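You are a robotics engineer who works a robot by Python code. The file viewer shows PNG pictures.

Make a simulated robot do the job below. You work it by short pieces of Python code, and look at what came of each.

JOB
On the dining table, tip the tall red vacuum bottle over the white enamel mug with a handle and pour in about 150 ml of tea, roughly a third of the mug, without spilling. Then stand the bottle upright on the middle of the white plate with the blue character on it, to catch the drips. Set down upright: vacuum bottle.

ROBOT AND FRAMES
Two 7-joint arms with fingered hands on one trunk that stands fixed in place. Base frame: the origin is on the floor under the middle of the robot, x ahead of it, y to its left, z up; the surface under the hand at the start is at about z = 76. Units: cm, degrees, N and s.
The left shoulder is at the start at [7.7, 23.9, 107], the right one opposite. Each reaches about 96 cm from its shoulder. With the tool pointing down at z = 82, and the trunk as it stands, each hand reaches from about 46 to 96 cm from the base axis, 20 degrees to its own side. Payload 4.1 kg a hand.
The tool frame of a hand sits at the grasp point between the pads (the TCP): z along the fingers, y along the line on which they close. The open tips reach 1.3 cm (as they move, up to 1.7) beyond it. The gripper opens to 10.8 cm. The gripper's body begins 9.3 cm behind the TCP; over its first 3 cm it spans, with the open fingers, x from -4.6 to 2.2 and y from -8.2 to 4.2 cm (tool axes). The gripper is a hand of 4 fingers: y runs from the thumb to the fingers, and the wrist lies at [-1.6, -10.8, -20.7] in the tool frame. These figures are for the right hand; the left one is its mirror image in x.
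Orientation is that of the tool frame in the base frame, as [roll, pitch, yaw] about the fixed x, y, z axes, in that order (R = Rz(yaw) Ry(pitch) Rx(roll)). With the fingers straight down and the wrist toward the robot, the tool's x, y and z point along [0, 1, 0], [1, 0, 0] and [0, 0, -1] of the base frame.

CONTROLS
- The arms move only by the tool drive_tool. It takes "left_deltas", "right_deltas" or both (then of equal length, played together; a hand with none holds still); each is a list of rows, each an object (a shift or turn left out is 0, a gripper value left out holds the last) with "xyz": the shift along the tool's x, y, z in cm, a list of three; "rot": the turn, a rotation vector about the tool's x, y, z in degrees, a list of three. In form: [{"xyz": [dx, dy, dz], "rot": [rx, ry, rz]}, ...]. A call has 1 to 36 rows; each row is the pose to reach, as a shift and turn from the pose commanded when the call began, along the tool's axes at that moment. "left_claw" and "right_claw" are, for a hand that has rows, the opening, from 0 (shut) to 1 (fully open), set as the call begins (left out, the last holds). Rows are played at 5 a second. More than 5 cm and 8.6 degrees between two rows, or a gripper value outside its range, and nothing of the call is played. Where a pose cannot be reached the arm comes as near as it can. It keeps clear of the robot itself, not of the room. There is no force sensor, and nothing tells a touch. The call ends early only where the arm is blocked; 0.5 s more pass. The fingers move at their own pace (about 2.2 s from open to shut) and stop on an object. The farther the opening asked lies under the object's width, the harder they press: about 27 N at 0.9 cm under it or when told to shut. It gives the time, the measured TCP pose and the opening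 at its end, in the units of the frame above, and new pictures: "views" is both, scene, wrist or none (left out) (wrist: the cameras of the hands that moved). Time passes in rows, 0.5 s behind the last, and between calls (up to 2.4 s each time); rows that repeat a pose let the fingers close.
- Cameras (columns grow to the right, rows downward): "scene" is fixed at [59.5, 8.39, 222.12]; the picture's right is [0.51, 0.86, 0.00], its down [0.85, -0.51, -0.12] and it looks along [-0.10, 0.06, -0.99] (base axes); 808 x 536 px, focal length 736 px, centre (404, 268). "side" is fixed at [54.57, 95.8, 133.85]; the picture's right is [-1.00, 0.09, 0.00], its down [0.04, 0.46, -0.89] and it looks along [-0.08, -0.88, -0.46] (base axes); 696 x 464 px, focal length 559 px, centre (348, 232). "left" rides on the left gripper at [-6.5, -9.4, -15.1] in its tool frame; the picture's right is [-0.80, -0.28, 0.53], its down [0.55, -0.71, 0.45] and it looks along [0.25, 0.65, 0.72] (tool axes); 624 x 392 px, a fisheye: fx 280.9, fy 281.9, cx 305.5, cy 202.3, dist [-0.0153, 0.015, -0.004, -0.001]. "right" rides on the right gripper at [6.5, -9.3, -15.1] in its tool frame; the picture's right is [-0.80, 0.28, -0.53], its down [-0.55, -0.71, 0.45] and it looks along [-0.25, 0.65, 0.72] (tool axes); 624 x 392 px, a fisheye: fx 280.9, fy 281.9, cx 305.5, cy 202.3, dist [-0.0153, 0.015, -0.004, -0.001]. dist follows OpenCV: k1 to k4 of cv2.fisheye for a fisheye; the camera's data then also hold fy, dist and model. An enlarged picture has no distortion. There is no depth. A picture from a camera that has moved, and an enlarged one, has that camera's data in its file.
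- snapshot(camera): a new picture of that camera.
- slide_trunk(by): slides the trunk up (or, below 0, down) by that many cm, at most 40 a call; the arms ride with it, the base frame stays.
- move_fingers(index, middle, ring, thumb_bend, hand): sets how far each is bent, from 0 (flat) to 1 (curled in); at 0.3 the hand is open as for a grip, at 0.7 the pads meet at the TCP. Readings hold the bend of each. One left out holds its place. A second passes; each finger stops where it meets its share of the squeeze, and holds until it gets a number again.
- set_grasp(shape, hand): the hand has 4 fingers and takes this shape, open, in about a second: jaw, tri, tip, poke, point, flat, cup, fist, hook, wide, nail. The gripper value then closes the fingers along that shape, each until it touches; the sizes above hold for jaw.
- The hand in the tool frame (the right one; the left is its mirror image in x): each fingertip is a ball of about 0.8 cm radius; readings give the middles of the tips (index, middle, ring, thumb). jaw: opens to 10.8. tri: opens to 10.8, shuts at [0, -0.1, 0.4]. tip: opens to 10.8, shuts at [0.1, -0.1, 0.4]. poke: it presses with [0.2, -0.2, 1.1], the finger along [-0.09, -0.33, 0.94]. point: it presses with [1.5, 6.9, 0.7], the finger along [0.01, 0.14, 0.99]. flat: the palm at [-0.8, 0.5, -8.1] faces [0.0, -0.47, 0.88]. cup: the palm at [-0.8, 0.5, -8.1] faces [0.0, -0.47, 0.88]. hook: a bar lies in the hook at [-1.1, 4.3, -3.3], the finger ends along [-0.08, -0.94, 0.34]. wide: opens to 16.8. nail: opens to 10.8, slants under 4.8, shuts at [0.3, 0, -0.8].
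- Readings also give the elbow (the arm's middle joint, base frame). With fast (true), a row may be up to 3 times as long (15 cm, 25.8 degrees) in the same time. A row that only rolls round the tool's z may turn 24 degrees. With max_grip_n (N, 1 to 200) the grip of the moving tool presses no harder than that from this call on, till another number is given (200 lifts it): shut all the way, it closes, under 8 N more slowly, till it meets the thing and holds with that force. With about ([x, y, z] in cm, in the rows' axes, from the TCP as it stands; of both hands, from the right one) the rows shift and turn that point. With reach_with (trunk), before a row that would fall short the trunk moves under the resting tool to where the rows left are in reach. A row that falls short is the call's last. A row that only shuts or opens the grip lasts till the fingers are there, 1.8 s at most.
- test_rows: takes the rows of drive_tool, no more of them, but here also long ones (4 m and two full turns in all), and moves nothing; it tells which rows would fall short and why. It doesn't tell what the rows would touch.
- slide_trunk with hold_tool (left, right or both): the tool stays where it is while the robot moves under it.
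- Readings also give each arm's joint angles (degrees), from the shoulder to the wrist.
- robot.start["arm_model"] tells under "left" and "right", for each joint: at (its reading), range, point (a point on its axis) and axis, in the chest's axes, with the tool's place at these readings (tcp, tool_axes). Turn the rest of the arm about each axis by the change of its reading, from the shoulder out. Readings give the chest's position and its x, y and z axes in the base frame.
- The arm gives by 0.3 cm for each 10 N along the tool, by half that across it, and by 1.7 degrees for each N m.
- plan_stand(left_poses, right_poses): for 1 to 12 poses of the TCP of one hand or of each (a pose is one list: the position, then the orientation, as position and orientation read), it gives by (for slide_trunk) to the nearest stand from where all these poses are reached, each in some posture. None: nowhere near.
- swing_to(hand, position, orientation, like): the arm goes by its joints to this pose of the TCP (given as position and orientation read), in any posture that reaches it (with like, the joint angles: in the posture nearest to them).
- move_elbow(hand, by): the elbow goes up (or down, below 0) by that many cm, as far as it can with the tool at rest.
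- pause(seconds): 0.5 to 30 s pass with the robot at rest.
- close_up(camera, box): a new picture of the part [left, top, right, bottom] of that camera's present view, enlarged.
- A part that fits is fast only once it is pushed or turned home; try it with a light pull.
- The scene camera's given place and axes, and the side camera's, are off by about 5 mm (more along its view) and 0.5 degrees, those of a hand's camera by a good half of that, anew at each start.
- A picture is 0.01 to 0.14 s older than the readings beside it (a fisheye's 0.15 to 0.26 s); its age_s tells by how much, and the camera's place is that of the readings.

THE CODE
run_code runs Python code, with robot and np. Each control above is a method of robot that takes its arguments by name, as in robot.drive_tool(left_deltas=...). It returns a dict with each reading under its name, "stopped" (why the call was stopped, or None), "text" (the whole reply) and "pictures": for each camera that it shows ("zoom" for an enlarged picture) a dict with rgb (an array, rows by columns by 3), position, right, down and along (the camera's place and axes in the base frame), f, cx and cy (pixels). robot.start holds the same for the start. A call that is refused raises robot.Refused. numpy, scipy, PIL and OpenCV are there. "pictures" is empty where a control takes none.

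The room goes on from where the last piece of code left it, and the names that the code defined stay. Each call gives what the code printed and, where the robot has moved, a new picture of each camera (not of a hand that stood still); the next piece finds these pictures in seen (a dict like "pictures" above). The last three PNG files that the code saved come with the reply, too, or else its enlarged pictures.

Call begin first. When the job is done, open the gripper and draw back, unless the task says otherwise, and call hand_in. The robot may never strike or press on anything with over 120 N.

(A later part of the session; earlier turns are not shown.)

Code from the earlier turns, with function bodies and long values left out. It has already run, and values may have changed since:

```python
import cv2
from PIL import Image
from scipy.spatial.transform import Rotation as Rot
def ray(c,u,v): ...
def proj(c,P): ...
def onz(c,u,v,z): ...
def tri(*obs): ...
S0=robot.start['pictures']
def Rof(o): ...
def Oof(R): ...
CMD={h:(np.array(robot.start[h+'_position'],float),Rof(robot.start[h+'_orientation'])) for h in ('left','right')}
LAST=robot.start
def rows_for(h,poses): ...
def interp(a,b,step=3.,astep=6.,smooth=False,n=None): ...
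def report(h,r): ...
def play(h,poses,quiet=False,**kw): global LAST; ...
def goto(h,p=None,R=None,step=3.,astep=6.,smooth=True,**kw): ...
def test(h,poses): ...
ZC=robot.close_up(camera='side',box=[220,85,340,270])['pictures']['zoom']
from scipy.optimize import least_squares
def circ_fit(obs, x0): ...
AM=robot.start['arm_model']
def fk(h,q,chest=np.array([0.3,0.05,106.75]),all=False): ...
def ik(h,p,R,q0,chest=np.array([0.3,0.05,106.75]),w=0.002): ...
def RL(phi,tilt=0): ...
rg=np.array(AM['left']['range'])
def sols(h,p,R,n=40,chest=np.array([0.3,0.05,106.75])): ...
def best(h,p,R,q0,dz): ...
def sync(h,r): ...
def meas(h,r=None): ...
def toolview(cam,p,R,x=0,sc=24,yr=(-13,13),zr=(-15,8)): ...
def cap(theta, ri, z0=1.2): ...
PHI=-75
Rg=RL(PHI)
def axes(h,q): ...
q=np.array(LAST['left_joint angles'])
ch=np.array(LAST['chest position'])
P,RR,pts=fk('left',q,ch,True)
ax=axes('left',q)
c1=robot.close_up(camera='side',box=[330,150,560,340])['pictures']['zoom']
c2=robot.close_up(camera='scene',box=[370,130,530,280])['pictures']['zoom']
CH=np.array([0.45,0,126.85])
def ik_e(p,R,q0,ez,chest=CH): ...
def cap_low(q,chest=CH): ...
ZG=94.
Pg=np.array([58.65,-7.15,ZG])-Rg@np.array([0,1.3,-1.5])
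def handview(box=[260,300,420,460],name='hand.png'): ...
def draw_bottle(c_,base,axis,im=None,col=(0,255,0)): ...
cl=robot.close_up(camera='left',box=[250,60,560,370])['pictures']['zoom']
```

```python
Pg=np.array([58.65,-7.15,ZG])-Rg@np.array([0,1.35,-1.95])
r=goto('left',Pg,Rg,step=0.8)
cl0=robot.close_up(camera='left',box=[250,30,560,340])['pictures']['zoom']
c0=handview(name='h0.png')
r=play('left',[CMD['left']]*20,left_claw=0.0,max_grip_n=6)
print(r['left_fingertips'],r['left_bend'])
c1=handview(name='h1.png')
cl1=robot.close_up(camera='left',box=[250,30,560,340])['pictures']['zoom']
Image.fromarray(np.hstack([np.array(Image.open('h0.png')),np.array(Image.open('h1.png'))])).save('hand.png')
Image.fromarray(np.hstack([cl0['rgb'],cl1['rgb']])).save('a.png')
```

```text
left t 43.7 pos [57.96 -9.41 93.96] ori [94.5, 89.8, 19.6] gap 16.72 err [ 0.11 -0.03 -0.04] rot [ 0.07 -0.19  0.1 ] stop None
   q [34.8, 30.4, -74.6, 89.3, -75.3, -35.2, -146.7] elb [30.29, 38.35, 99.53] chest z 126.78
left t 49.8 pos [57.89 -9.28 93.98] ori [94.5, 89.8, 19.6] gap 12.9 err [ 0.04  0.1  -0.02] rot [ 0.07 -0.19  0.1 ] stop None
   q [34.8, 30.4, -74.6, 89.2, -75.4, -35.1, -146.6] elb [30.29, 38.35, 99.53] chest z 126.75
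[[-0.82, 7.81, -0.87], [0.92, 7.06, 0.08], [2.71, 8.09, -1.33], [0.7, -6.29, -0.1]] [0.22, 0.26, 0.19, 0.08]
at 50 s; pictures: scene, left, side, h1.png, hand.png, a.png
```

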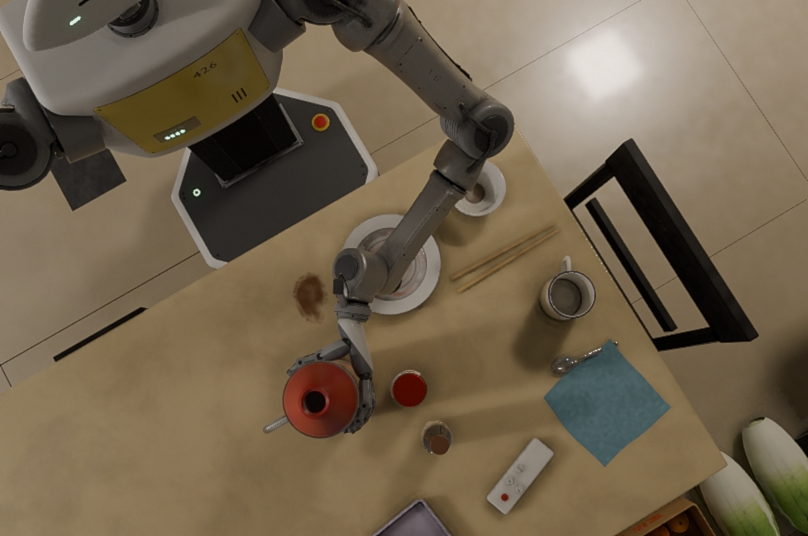

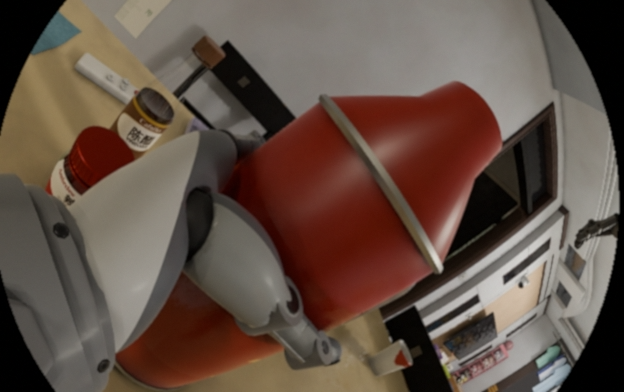

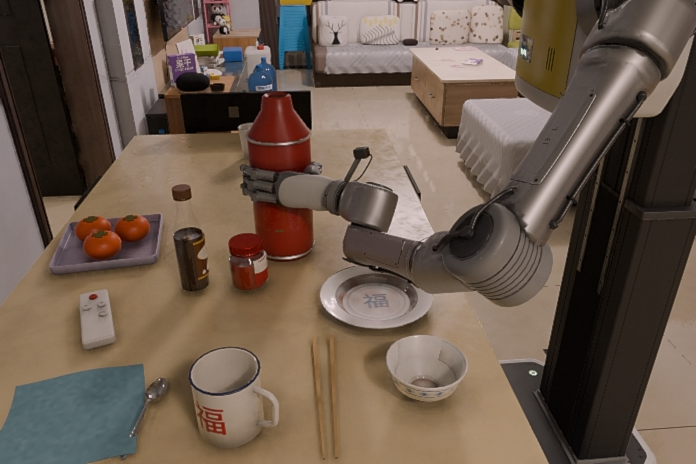

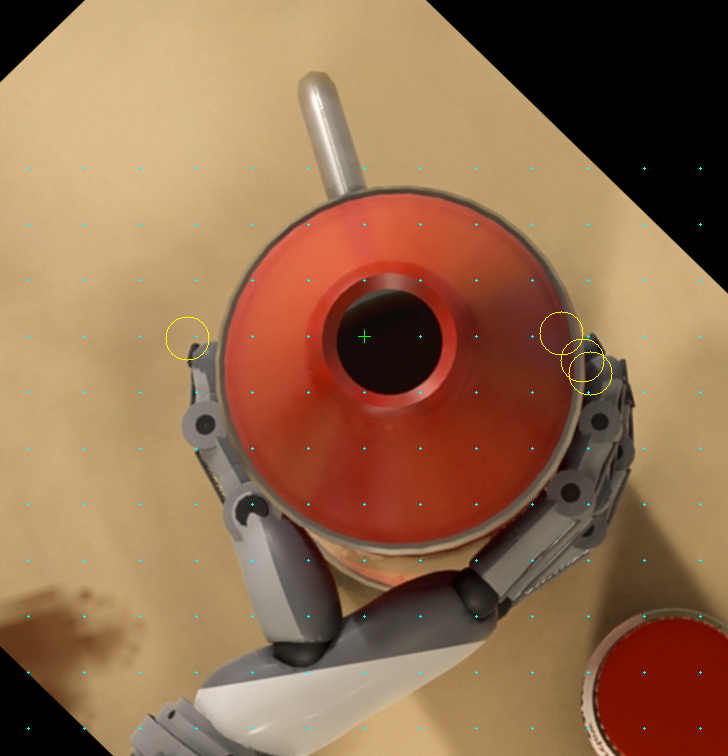

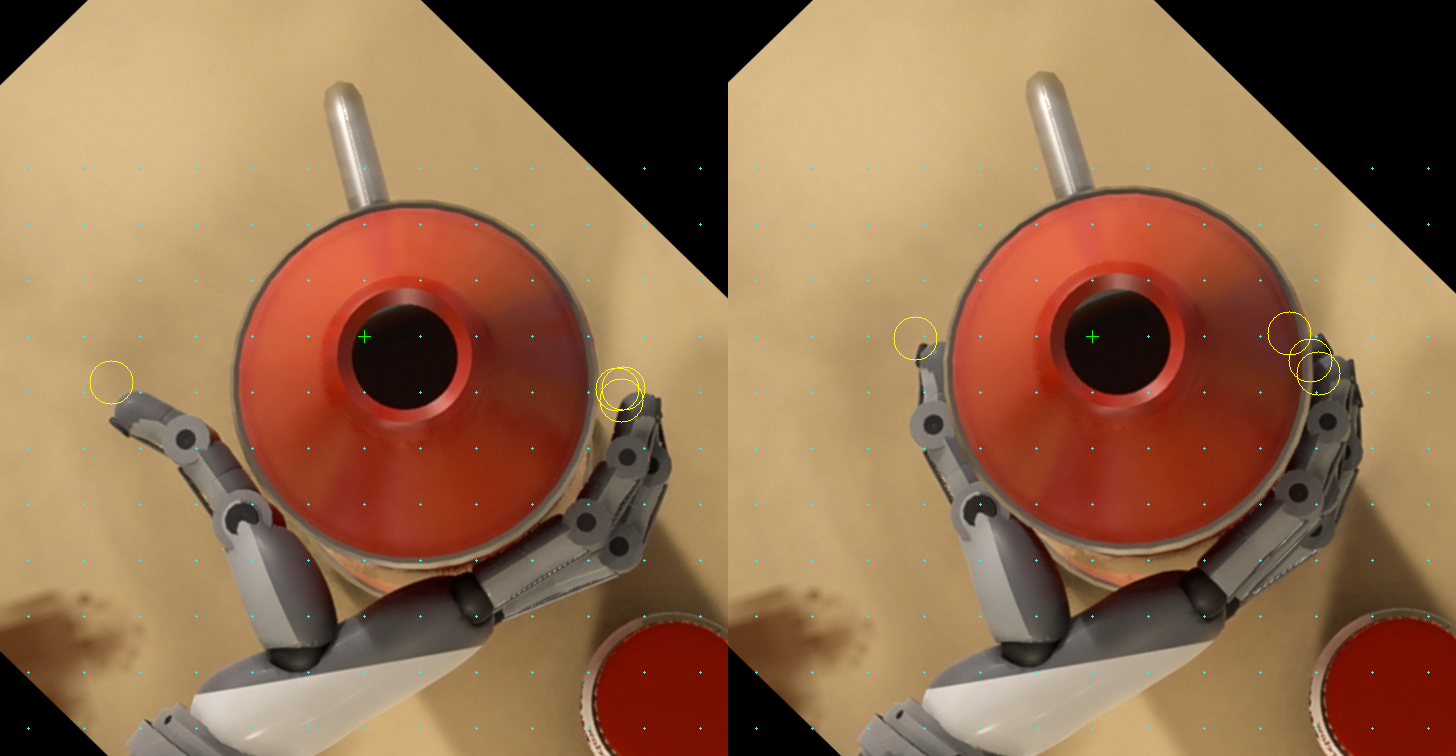

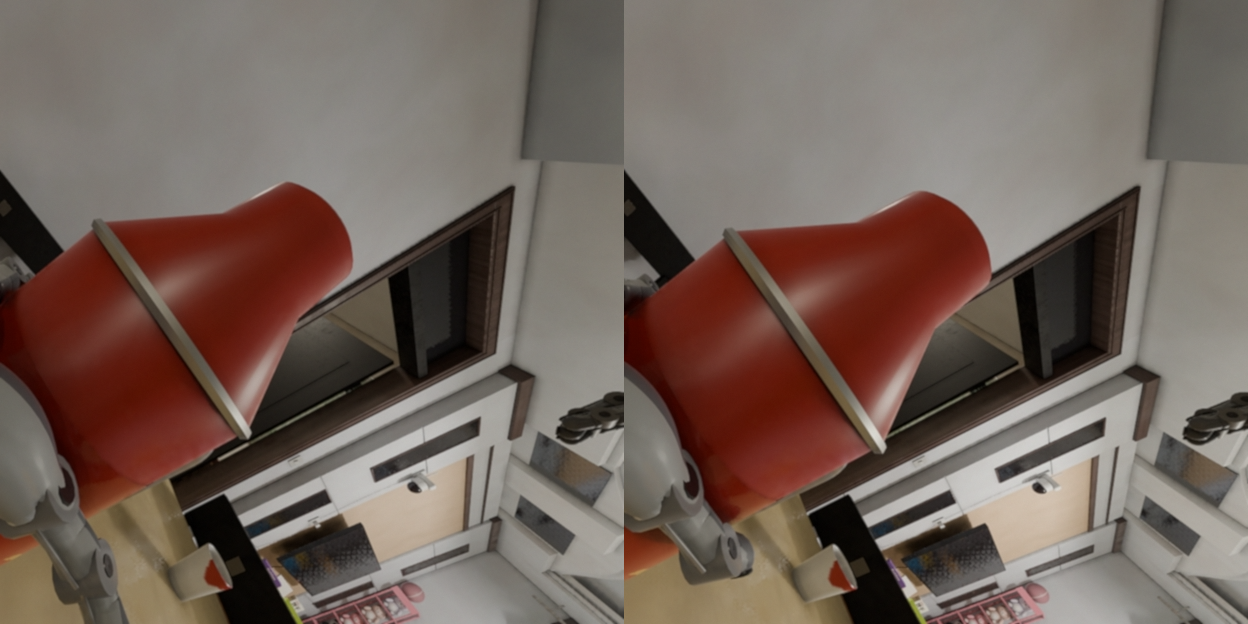

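```python
r=play('left',[CMD['left']]*12,left_claw=0.0,max_grip_n=200)
print(r['left_fingertips'],r['left_bend']);print(r['text'])
c1=handview(name='h0.png')
cl2=robot.close_up(camera='left',box=[250,30,560,340])['pictures']['zoom']
Image.fromarray(np.hstack([np.array(Image.open('h1.png')),np.array(Image.open('h0.png'))])).save('hand.png')
Image.fromarray(np.hstack([cl1['rgb'],cl2['rgb']])).save('a.png')
cs=robot.close_up(camera='side',box=[220,130,370,270])['pictures']['zoom'];Image.fromarray(cs['rgb']).save('b.png')
```

```text
left t 52.7 pos [57.86 -9.22 93.92] ori [-80.8, 89.9, -155.8] gap 12.58 err [ 0.01  0.16 -0.08] rot [-0.04  0.09  0.  ] stop None
   q [34.8, 30.5, -74.6, 89.3, -75.3, -35.0, -146.6] elb [30.64, 38.43, 99.58] chest z 126.75
[[-0.84, 7.32, -0.68], [0.91, 7.03, 0.02], [2.7, 7.5, -0.66], [0.65, -5.46, 0.09]] [0.25, 0.26, 0.23, 0.37]
clock: 52.7
left_position: [57.86, -9.22, 93.92]
left_orientation: [-80.8, 89.9, -155.8]
left_finger_gap: 12.58
left_shape: wide
left_bend: [0.25, 0.26, 0.23, 0.37]
left_fingertips: [[-0.84, 7.32, -0.68], [0.91, 7.03, 0.02], [2.7, 7.5, -0.66], [0.65, -5.46, 0.09]]
left_joint angles: [34.8, 30.5, -74.6, 89.3, -75.3, -35.0, -146.6]
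left_elbow: [30.64, 38.43, 99.58]
right_position: [54.95, -48.12, 128.25]
right_orientation: [-179.9, 0.0, 90.1]
right_finger_gap: 10.76
right_shape: jaw
right_bend: [0.3, 0.3, 0.3, 0.3]
right_fingertips: [[0.88, 6.08, 0.46], [-1.01, 6.22, 0.42], [-2.8, 6.25, 0.04], [-0.69, -6.17, 0.26]]
right_joint angles: [63.1, 106.8, -42.3, 118.2, 93.9, -68.5, 36.1]
right_elbow: [12.18, -59.61, 140.37]
left joints allow a turn about the tool's z of: [130.0, -360.0]
trunk travel left (down, up): [-77.5, 16.5]
chest position: [0.45, -0.11, 126.75]
chest axes: [[1.0, 0.0, -0.0035], [0.0, 1.0, 0.0011], [0.0035, -0.0011, 1.0]]
at 53 s; pictures: scene, left, side, hand.png, a.png, b.png
```

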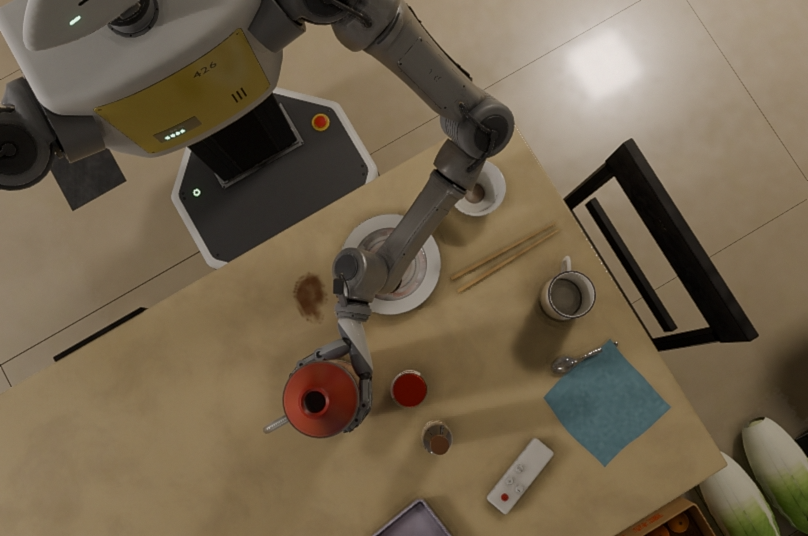

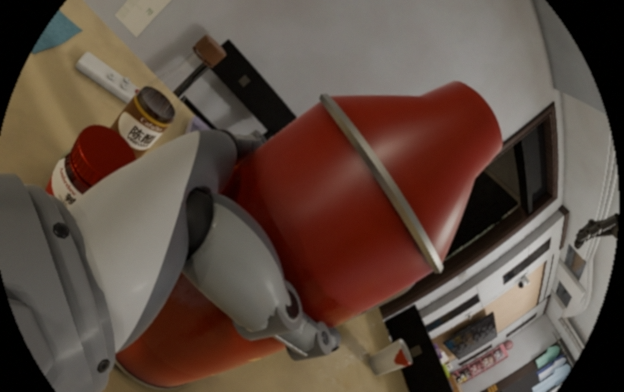

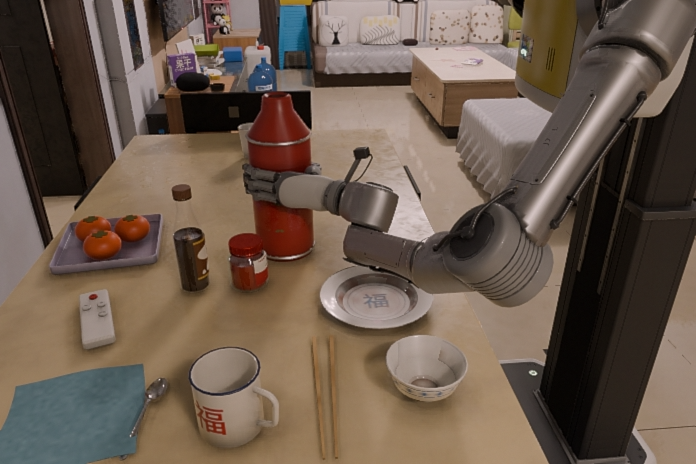

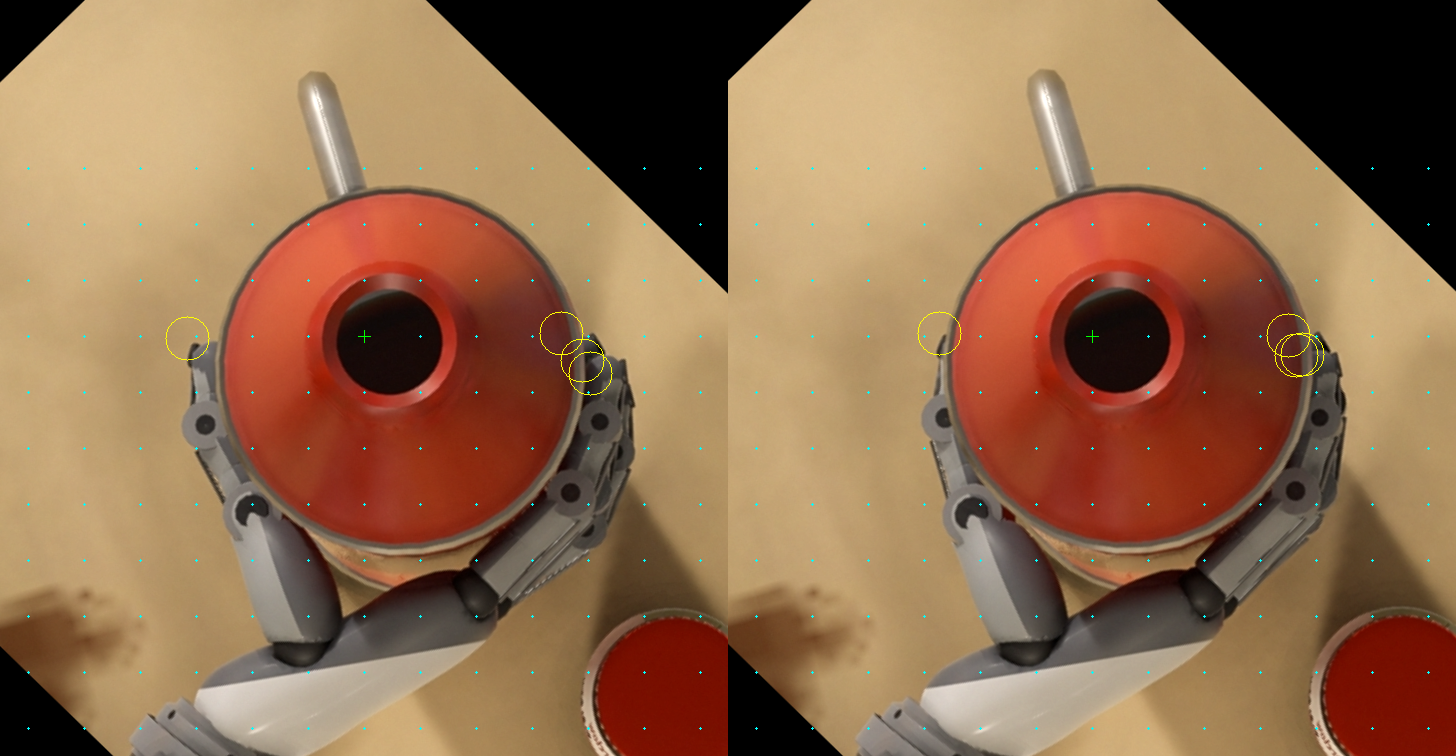

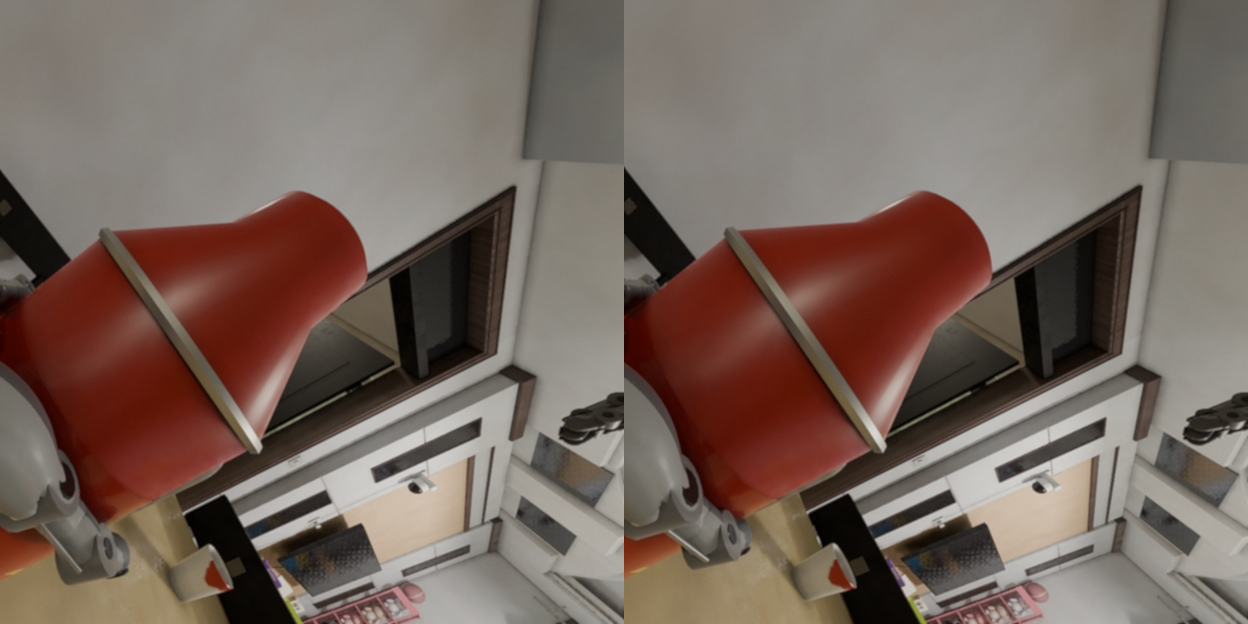

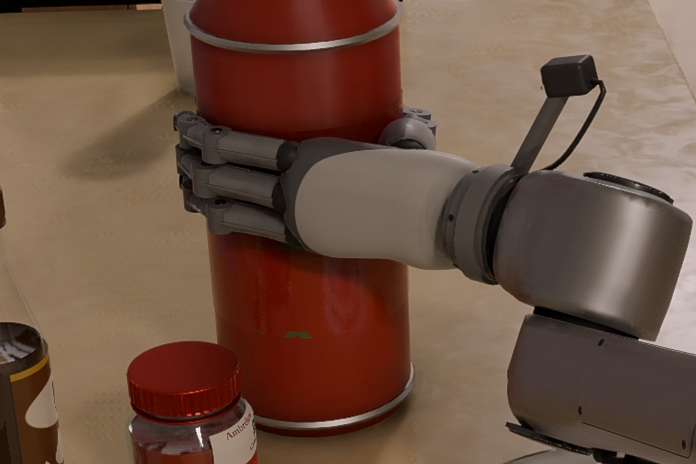

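```python
GRASP=meas('left')
BOX=[250,30,560,340]
REF=cl2
def redmask(im):
    im=im.astype(int);return ((im[...,0]>1.7*im[...,1]+5)&(im[...,0]>1.7*im[...,2]+5)).astype(np.uint8)
def slipview(name='a.png'):
    c_=robot.close_up(camera='left',box=BOX)['pictures']['zoom']
    im=c_['rgb'].copy()
    m=cv2.morphologyEx(redmask(REF['rgb']),cv2.MORPH_OPEN,np.ones((3,3),np.uint8))
    cs,_=cv2.findContours(m,cv2.RETR_EXTERNAL,cv2.CHAIN_APPROX_NONE)
    cv2.drawContours(im,[c for c in cs if len(c)>200],-1,(0,255,0),1)
    Image.fromarray(im).save(name);return c_
r=goto('left',Pg+[0,0,2.5],Rg,step=0.5)
print(r['left_fingertips'],r['left_bend'])
w1=slipview('a.png')
robot.pause(seconds=2)
w2=slipview('b.png')
cs=robot.close_up(camera='side',box=[200,85,380,275])['pictures']['zoom'];Image.fromarray(cs['rgb']).save('c.png')
```

```text
left t 54.8 pos [57.9  -9.32 96.44] ori [-38.4, 89.7, -113.2] gap 12.48 err [ 0.05  0.06 -0.06] rot [-0.28  0.12  0.2 ] stop None
   q [35.3, 31.4, -73.8, 93.6, -69.7, -35.5, -152.4] elb [31.05, 39.01, 100.19] chest z 126.77
[[-0.84, 7.32, -0.68], [1.03, 6.93, 0.2], [2.67, 7.2, -0.7], [0.65, -5.46, 0.09]] [0.25, 0.27, 0.24, 0.37]
at 57 s; pictures: scene, left, side, a.png, b.png, c.png
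```

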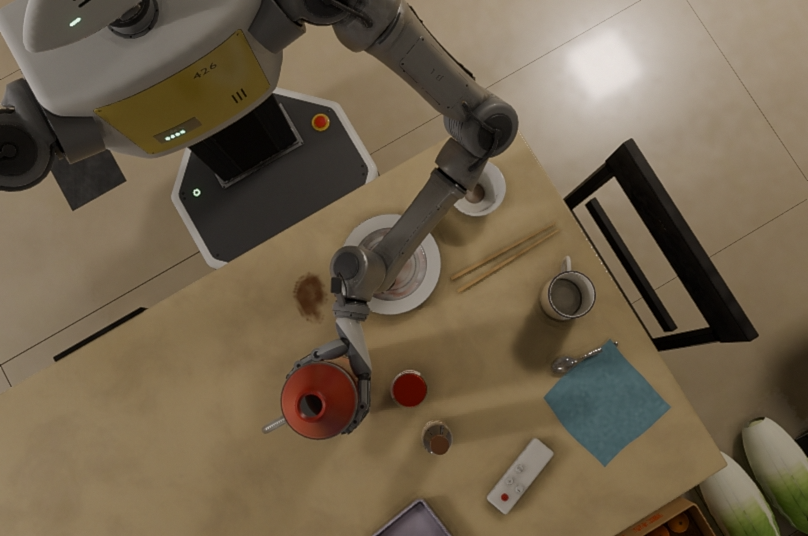

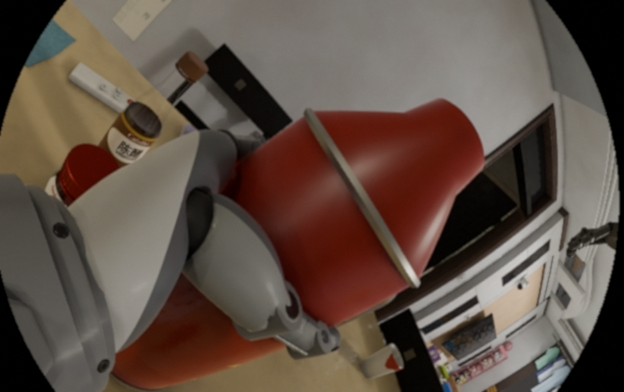

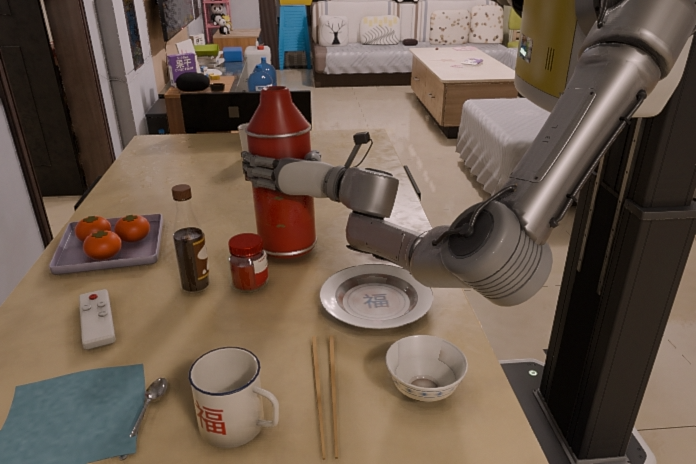

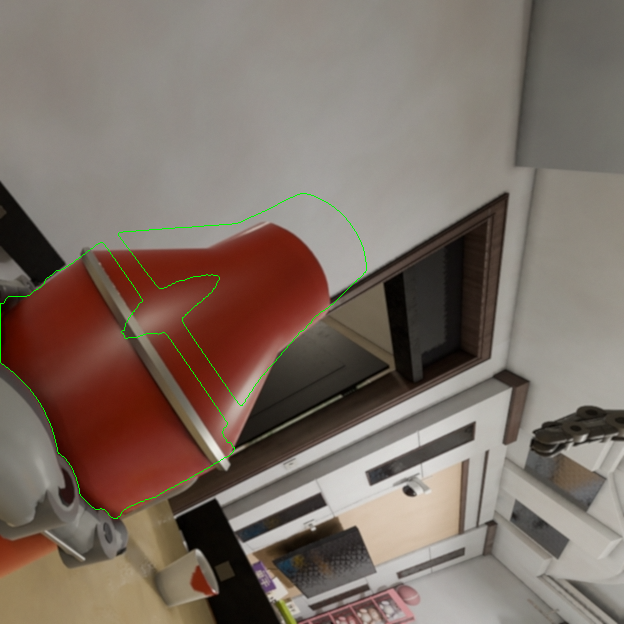

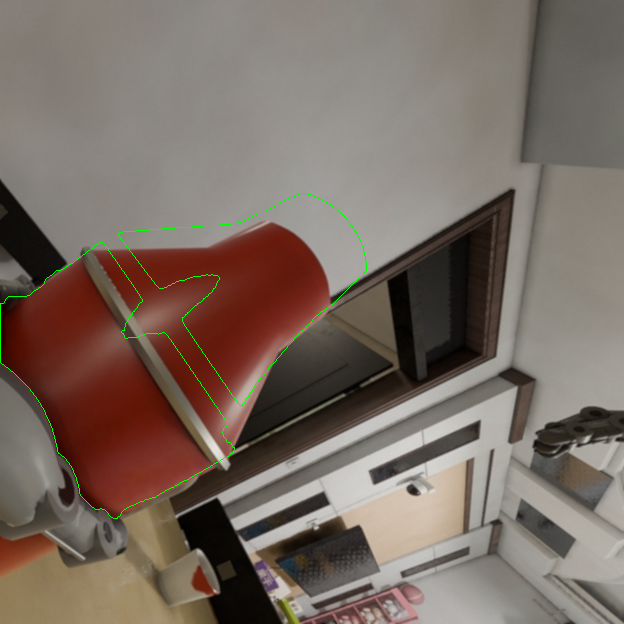

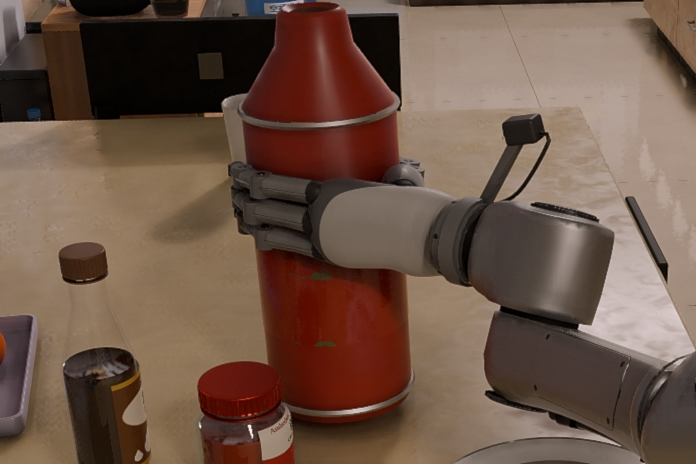

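```python
def rays(c,uv):
    uv=np.asarray(uv,float)
    d=np.stack([(uv[:,0]-c['cx'])/c['f'],(uv[:,1]-c['cy'])/c['f'],np.ones(len(uv))],1)@np.array([c['right'],c['down'],c['along']])
    return np.array(c['position'],float),d/np.linalg.norm(d,axis=1,keepdims=True)
print({k:v for k,v in w2.items() if k!='rgb'})
# draw candidate profile in the side zoom to get the profile right
def edge_rows(c_):
    m=redmask(c_['rgb']);return m
m=redmask(ZC['rgb'])
axis_xy=np.array([59.25,-6.5])
for v in list(range(24,130,6))+list(range(160,330,30)):
    xs=np.where(m[v,230:440])[0]+230
    if len(xs)>5:
        out=[]
        for u in (xs.min()-.5,xs.max()+.5):
            o,d=ray(ZC,u,v);t=((axis_xy-o[:2])@d[:2])/(d[:2]@d[:2]);P=o+t*d
            out+= [P[2]-76,np.linalg.norm(P[:2]-axis_xy)]
        print(v,np.array(out))
big=robot.close_up(camera='side',box=[245,225,325,265])['pictures']['zoom']
Image.fromarray(np.clip(big['rgb']*1.6,0,255).astype(np.uint8)).save('a.png')
handview(name='hand.png');
```

```text
{'position': array([ 44.98,   2.85, 103.14]), 'right': array([-0.13, -0.59,  0.8 ]), 'down': array([-0.57, -0.62, -0.55]), 'along': array([ 0.81, -0.52, -0.25]), 'f': 329.1, 'cx': 82.4, 'cy': 360.9, 'age_s': 0.249}
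24 [32.87  2.17 32.68  6.69]
30 [32.46  2.63 32.24  6.68]
36 [32.02  2.74 31.8   6.67]
42 [31.59  2.84 31.36  6.65]
48 [31.16  2.87 30.95  2.99]
54 [30.72  2.98 30.47  6.7 ]
60 [30.28  3.01 30.02  6.68]
66 [29.84  3.19 29.58  6.67]
72 [29.41  3.44 29.13  6.66]
78 [28.98  3.76 28.7   4.06]
84 [28.55  4.08 28.24  4.41]
90 [28.12  4.34 27.78  4.69]
96 [27.67  4.37 27.32  5.04]
102 [27.23  4.55 26.85  5.4 ]
108 [26.8   4.88 26.39  5.6 ]
114 [26.52  7.23 25.93  5.29]
120 [25.92  5.39 25.46  5.57]
126 [25.48  5.72 25.    5.7 ]
160 [22.85  5.8  22.31  5.92]
190 [20.46  5.77 19.91  4.84]
220 [18.01  5.59 17.44  4.82]
250 [15.53  5.64 14.91  4.81]
280 [12.99  5.62 12.33  5.19]
310 [10.4   5.67  9.69  5.82]
at 57 s; pictures: a.png, hand.png
```

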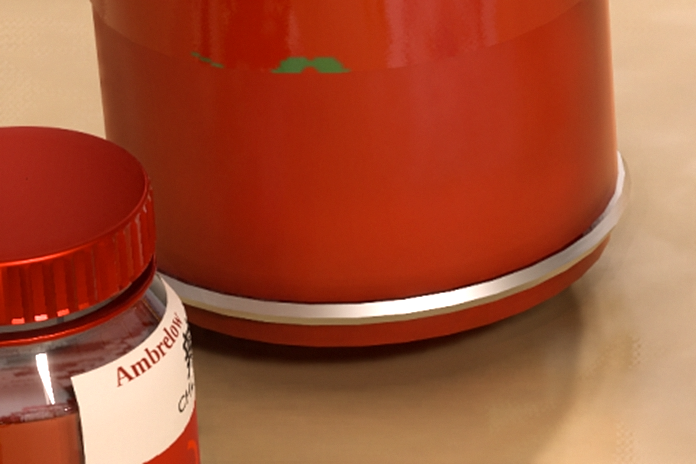

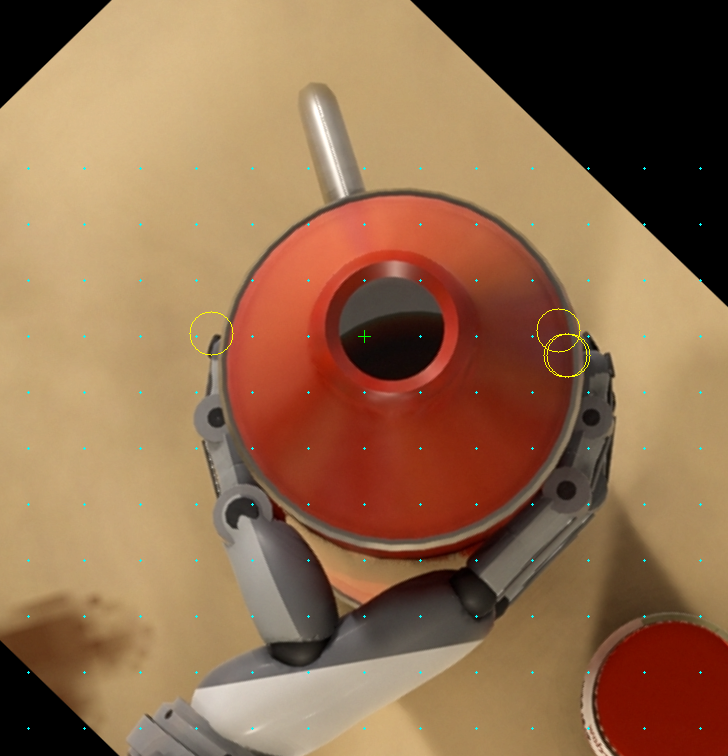

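```python
from scipy.ndimage import map_coordinates,gaussian_filter
PROF=np.array([[1.6,5.85],[24.6,5.85],[25.5,5.8],[30.2,3.0],[32.15,2.62],[32.5,2.12]])
RING=(25.05,6.15)
def model_pts(cam,base,ax,hmin=17):
    o=np.array(cam['position']);out=[]
    w=o-base;hc=w@ax;e1=w-hc*ax;D=np.linalg.norm(e1);e1/=D;e2=np.cross(ax,e1)
    for i in range(len(PROF)-2):
        (h0,r0),(h1,r1)=PROF[i],PROF[i+1]
        if i==1: continue
        k=(r1-r0)/(h1-h0)
        for h in np.arange(max(h0,hmin)+0.3,h1-0.2,0.35):
            r=r0+k*(h-h0);cs=(r+k*(hc-h))/D
            if abs(cs)>=1: continue
            for sg in (1,-1):
                e=cs*e1+sg*np.sqrt(1-cs*cs)*e2
                out.append((h,r,e,(e-k*ax)/np.hypot(1,k),0))
    h,r=PROF[-2]
    for a_ in np.radians(np.arange(-65,66,8)):
        e=np.cos(a_)*e1+np.sin(a_)*e2
        if hc<h: out.append((h,r,e,ax,0))
    h,r=RING
    for a_ in np.radians(np.arange(-56,57,4)):
        e=np.cos(a_)*e1+np.sin(a_)*e2
        out.append((h,r,e,ax,1))
    P=np.array([base+h*ax+r*e for h,r,e,n,t in out]);N=np.array([x[3] for x in out]);T=np.array([x[4] for x in out]);H=np.array([x[0] for x in out]);E=np.array([x[2]*x[1] for x in out])
    # image normals
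    tang=np.array([np.cross(ax,x[2]) for x in out])
    uv=proj(cam,P);n2=proj(cam,P+0.05*N)-uv
    circ=np.array([x[3] is ax for x in out])
    t2=proj(cam,P+0.05*np.where(circ[:,None],tang,np.cross(N,tang)))-uv;t2/=np.linalg.norm(t2,axis=1,keepdims=True)
    n2=n2-t2*np.sum(n2*t2,1,keepdims=True);n2/=np.linalg.norm(n2,axis=1,keepdims=True)
    return uv,n2,T,H,E
def track(cam,base,ax,ranges=(40,25,12,6,4),hmin=19,save=None):
    im=gaussian_filter(cam['rgb'].astype(float),(1,1,0))
    red=(im[...,0]-0.5*(im[...,1]+im[...,2]))/(im.sum(2)+30)
    Hh,Ww=red.shape
    for K in ranges:
        uv,n2,T,H,E=model_pts(cam,base,ax,hmin)
        s=np.arange(-K-8,K+8.01,0.5)
        X=uv[:,None,:]+s[None,:,None]*n2[:,None,:]
        val=map_coordinates(red,[X[...,1],X[...,0]],order=1,mode='nearest')
        sc=np.where(T[:,None]==0,np.roll(val,3,1)-np.roll(val,-3,1),np.minimum(np.roll(val,16,1),np.roll(val,-16,1))-val)
        sc[:,:16]=-1;sc[:,-16:]=-1
        sc=gaussian_filter(sc.clip(0),(0,1.5))
        j=sc.argmax(1);off=s[j]
        for i in np.where(T==1)[0]:
            lo,hi=max(j[i]-20,0),min(j[i]+21,len(s));w_=np.clip(0.12-val[i,lo:hi],0,None)
            if w_.sum()>0: off[i]=(w_*s[lo:hi]).sum()/w_.sum()
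        ok=(sc.max(1)>0.03)&(uv[:,0]>3)&(uv[:,0]<Ww-3)&(uv[:,1]>3)&(uv[:,1]<Hh-3)
        tgt=uv+off[:,None]*n2
        a1=np.cross(ax,[0.3,0.5,0.81]);a1/=np.linalg.norm(a1);a2=np.cross(ax,a1);piv=base+25*ax
        def f(x):
            Rr=Rot.from_rotvec((x[3]*a1+x[4]*a2)*0.1).as_matrix()
            P=piv+x[:3]+((H-25)[:,None]*ax+E)@Rr.T
            return np.sum((proj(cam,P)-tgt)*n2,1)[ok]
        so=least_squares(f,np.zeros(5),loss='soft_l1',f_scale=max(K/8,0.7));x=so.x
        ax=Rot.from_rotvec((x[3]*a1+x[4]*a2)*0.1).as_matrix()@ax;base=piv+x[:3]-25*ax
    if save:
        o=cam['rgb'].copy();uv=model_pts(cam,base,ax,hmin)[0]
        for u,v in uv: cv2.circle(o,(int(round(u)),int(round(v))),1,(0,255,0),-1)
        Image.fromarray(o).save(save)
    return base,ax,float(np.median(np.abs(so.fun))),int(ok.sum())
CAMT=dict(position=np.array([-6.5,-9.4,-15.1]))
p_,R_=meas('left',robot.start);c_=S0['left']
CAMT=dict(position=R_.T@(c_['position']-p_),right=R_.T@c_['right'],down=R_.T@c_['down'],along=R_.T@c_['along']);print(CAMT)
def intool(c_):
    d=dict(c_);d.update(CAMT);return d
b0=np.array([18.,0.9,-1.6]);a0=np.array([-1.,0,0])
for nm,c_ in (('before close',cl0),('closed',cl2),('lift',w1),('lift2',w2)):
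    bb,aa,res,n=track(intool(c_),b0,a0,save={'closed':'a.png','lift2':'b.png'}.get(nm))
    print(nm,'base',bb,'at hand',bb+aa*bb[0],'lean deg',np.degrees(aa[1:]),res,n)
```

```text
{'position': array([ -6.47,  -9.34, -15.25]), 'right': array([-0.8 , -0.28,  0.53]), 'down': array([ 0.55, -0.71,  0.45]), 'along': array([0.25, 0.65, 0.72])}
before close base [18.35  0.79 -2.19] at hand [ 0.    1.17 -2.05] lean deg [1.19 0.44] 1.3310827579251165 106
closed base [18.27  0.27 -1.88] at hand [ 0.    0.6  -1.79] lean deg [1.03 0.26] 0.97364354767895 103
lift base [19.66  0.06 -3.18] at hand [ 0.05  0.58 -1.92] lean deg [1.5  3.68] 0.9867525761889547 104
lift2 base [19.66  0.11 -3.14] at hand [ 0.04  0.59 -1.92] lean deg [1.39 3.55] 0.9206520762352595 104
at 57 s; pictures: a.png, b.png
```

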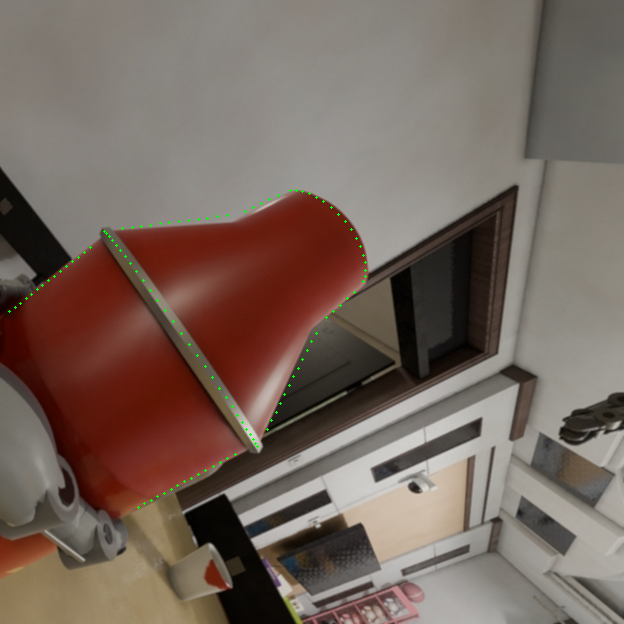

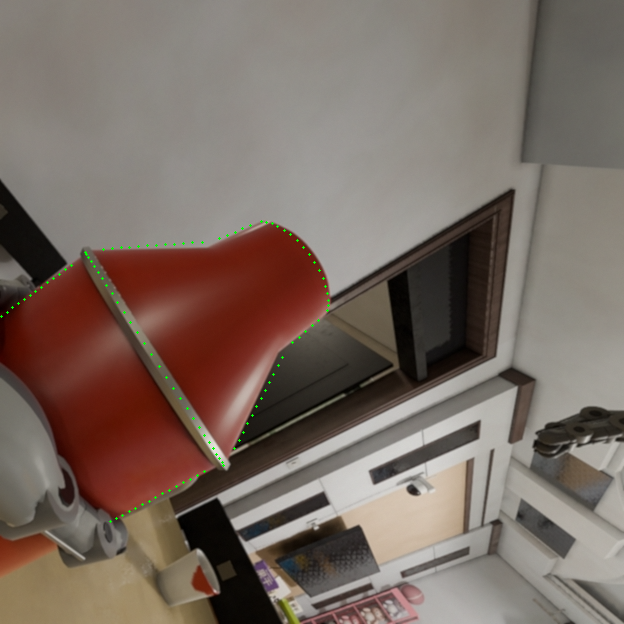

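```python
PROF=np.array([[1.6,5.85],[24.6,5.85],[25.45,5.75],[29.95,2.92],[32.15,2.6],[32.5,2.12]])
for nm,c_ in (('before close',cl0),('closed',cl2),('lift2',w2)):
    bb,aa,res,n=track(intool(c_),b0,a0)
    print(nm,'base',bb,'at hand',bb+aa*bb[0],'lean deg',np.degrees(aa[1:]),res,n)
BT=[bb,aa]
def trk(save=None,pr=True):
    c_=robot.close_up(camera='left',box=BOX)['pictures']['zoom']
    bb,aa,res,n=track(intool(c_),BT[0],BT[1],ranges=(25,12,6,4),save=save)
    if pr: print('   in hand: base',bb,'at hand',bb+aa*bb[0],'lean',np.degrees(aa[1:]),'res',round(res,2),n,'tips',LAST['left_fingertips'])
    BT[0],BT[1]=bb,aa
    return c_
r=goto('left',Pg+[0,0,4],Rg,step=0.5);trk()
P1=Pg+[0,0,4]
r=play('left',[(P1+[0,0,dz],Rg) for dz in (0,2,2,0,0,2,2,0,0,0)]);trk('a.png');
```

```text
before close base [18.33  0.86 -2.11] at hand [ 0.    1.17 -2.02] lean deg [0.97 0.29] 1.0520984590956024 107
closed base [18.25  0.41 -1.86] at hand [ 0.    0.61 -1.78] lean deg [0.64 0.24] 0.9260490511683253 106
lift2 base [19.63  0.23 -3.05] at hand [ 0.04  0.59 -1.9 ] lean deg [1.06 3.37] 0.9250594312684037 105
left t 58.3 pos [57.88 -9.35 97.97] ori [-134.6, 89.8, 150.5] gap 10.81 err [ 0.03  0.03 -0.03] rot [0.1  0.17 0.1 ] stop None
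   q [36.1, 32.1, -74.0, 96.4, -65.1, -36.2, -156.8] elb [31.2, 39.32, 100.55] chest z 126.77
   in hand: base [19.61  0.29 -2.94] at hand [ 0.03  0.59 -1.88] lean [0.9  3.11] res 0.94 105 tips [[-0.84, 7.32, -0.68], [0.95, 6.89, 0.24], [2.64, 7.2, -0.63], [0.65, -5.46, 0.09]]
left t 60.8 pos [57.86 -9.32 97.88] ori [-134.6, 89.8, 150.5] gap 10.81 err [ 0.01  0.06 -0.12] rot [0.1  0.17 0.1 ] stop None
   q [36.0, 32.0, -73.7, 96.2, -65.3, -35.9, -156.7] elb [31.38, 39.3, 100.31] chest z 126.77
   in hand: base [19.61  0.32 -2.96] at hand [ 0.03  0.59 -1.89] lean [0.78 3.13] res 0.91 105 tips [[-0.84, 7.32, -0.68], [0.95, 6.89, 0.24], [2.64, 7.2, -0.63], [0.65, -5.46, 0.09]]
at 61 s; pictures: scene, left, side, a.png
```

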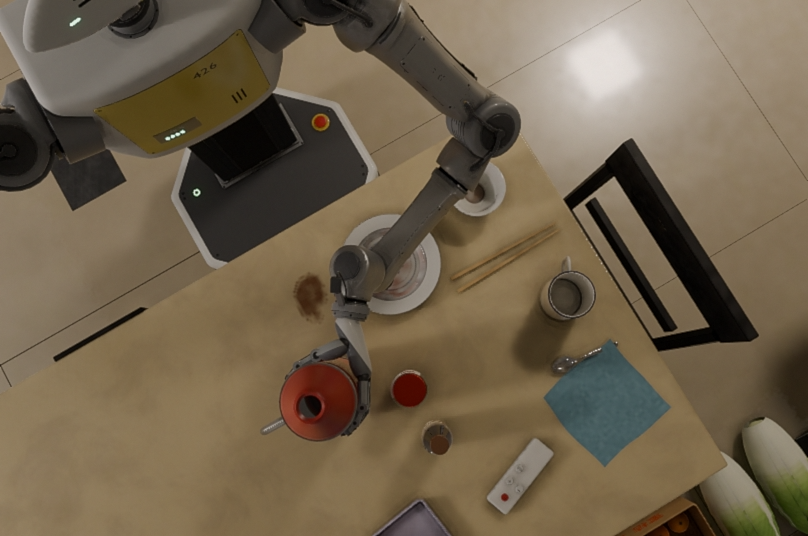

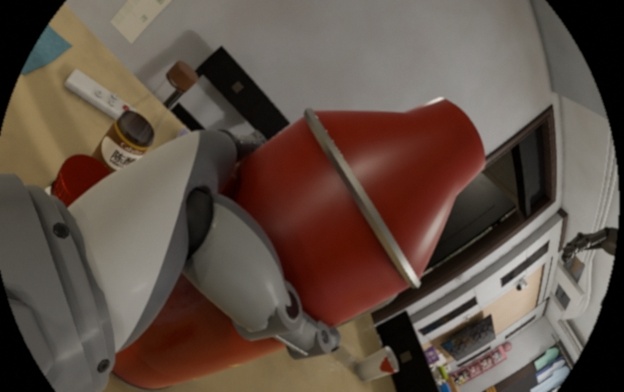

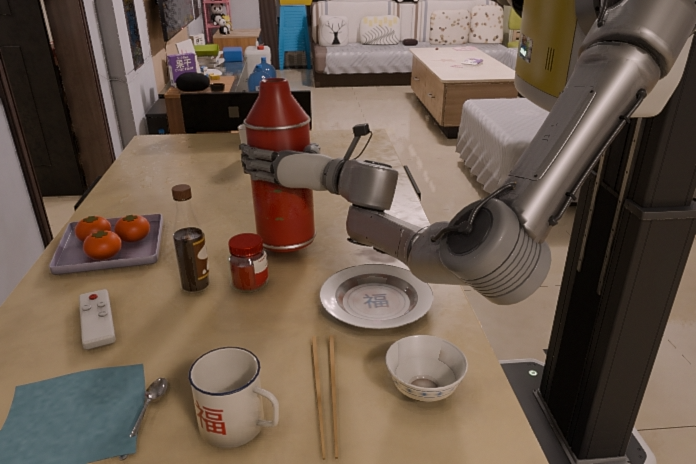

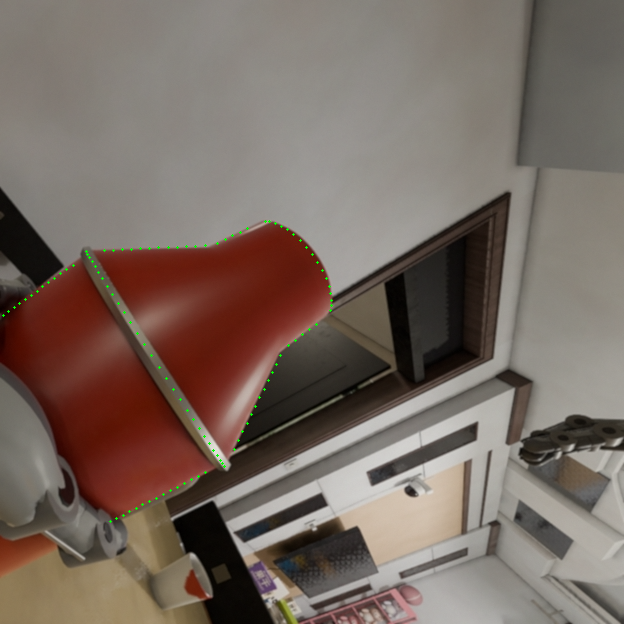

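```python
r=robot.move_elbow(hand='left',by=10);LAST=r;report('left',r)
def tilt_test(th):
    t=np.radians(th)
    return (np.array([Pg[0],Pg[1],78.4+19.6*np.cos(t)+5.3*np.sin(t)]),RL(PHI,th))
print(test('left',[tilt_test(t) for t in range(0,61,5)]))
def ease(a,b,n): 
    t=np.arange(1,n+1)/n;return a+(b-a)*(3*t*t-2*t**3)
r=play('left',[tilt_test(t) for t in ease(0,30,14)]);trk()
r=play('left',[tilt_test(t) for t in ease(30,55,12)]);trk('a.png');
```

```text
left t 62.0 pos [57.89 -9.42 97.93] ori [-107.2, 89.7, 178.0] gap 10.81 err [ 0.04 -0.04 -0.07] rot [0.01 0.3  0.2 ] stop None
   q [55.6, 35.0, -98.7, 97.1, -59.2, -54.6, -141.6] elb [39.27, 38.59, 109.57] chest z 126.77
every row is in reach
left fingertips at the last pose, as now bent (base frame): [[62.0, -7.6, 86.8], [60.5, -8.9, 86.4], [59.0, -8.5, 85.3], [54.7, -10.3, 97.3]]
left t 65.3 pos [57.81 -9.37 98.06] ori [-89.9, 60.0, -165.0] gap 10.85 err [-0.04  0.01  0.04] rot [-0.05 -0.01 -0.09] stop None
   q [57.2, 38.5, -96.5, 107.2, -34.6, -45.4, -137.6] elb [39.65, 40.14, 111.82] chest z 126.8
   in hand: base [19.6   0.63 -2.96] at hand [ 0.02  0.62 -1.98] lean [-0.02  2.87] res 0.55 99 tips [[-1.05, 7.43, -0.68], [0.82, 6.94, 0.2], [2.42, 7.3, -0.65], [0.65, -5.46, 0.09]]
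left t 68.2 pos [57.97 -9.29 93.91] ori [-90.0, 35.2, -165.0] gap 10.79 err [ 0.12  0.09 -0.07] rot [ 0.05 -0.19  0.  ] stop None
   q [57.1, 39.1, -95.9, 106.2, -18.6, -33.0, -130.0] elb [39.38, 40.34, 111.67] chest z 126.8
   in hand: base [19.57  0.85 -2.73] at hand [ 0.02  0.65 -1.93] lean [-0.58  2.33] res 0.71 104 tips [[-1.09, 7.55, -0.72], [0.69, 6.96, 0.25], [2.42, 7.3, -0.65], [0.63, -5.37, 0.1]]
at 68 s; pictures: scene, left, side, a.png
```

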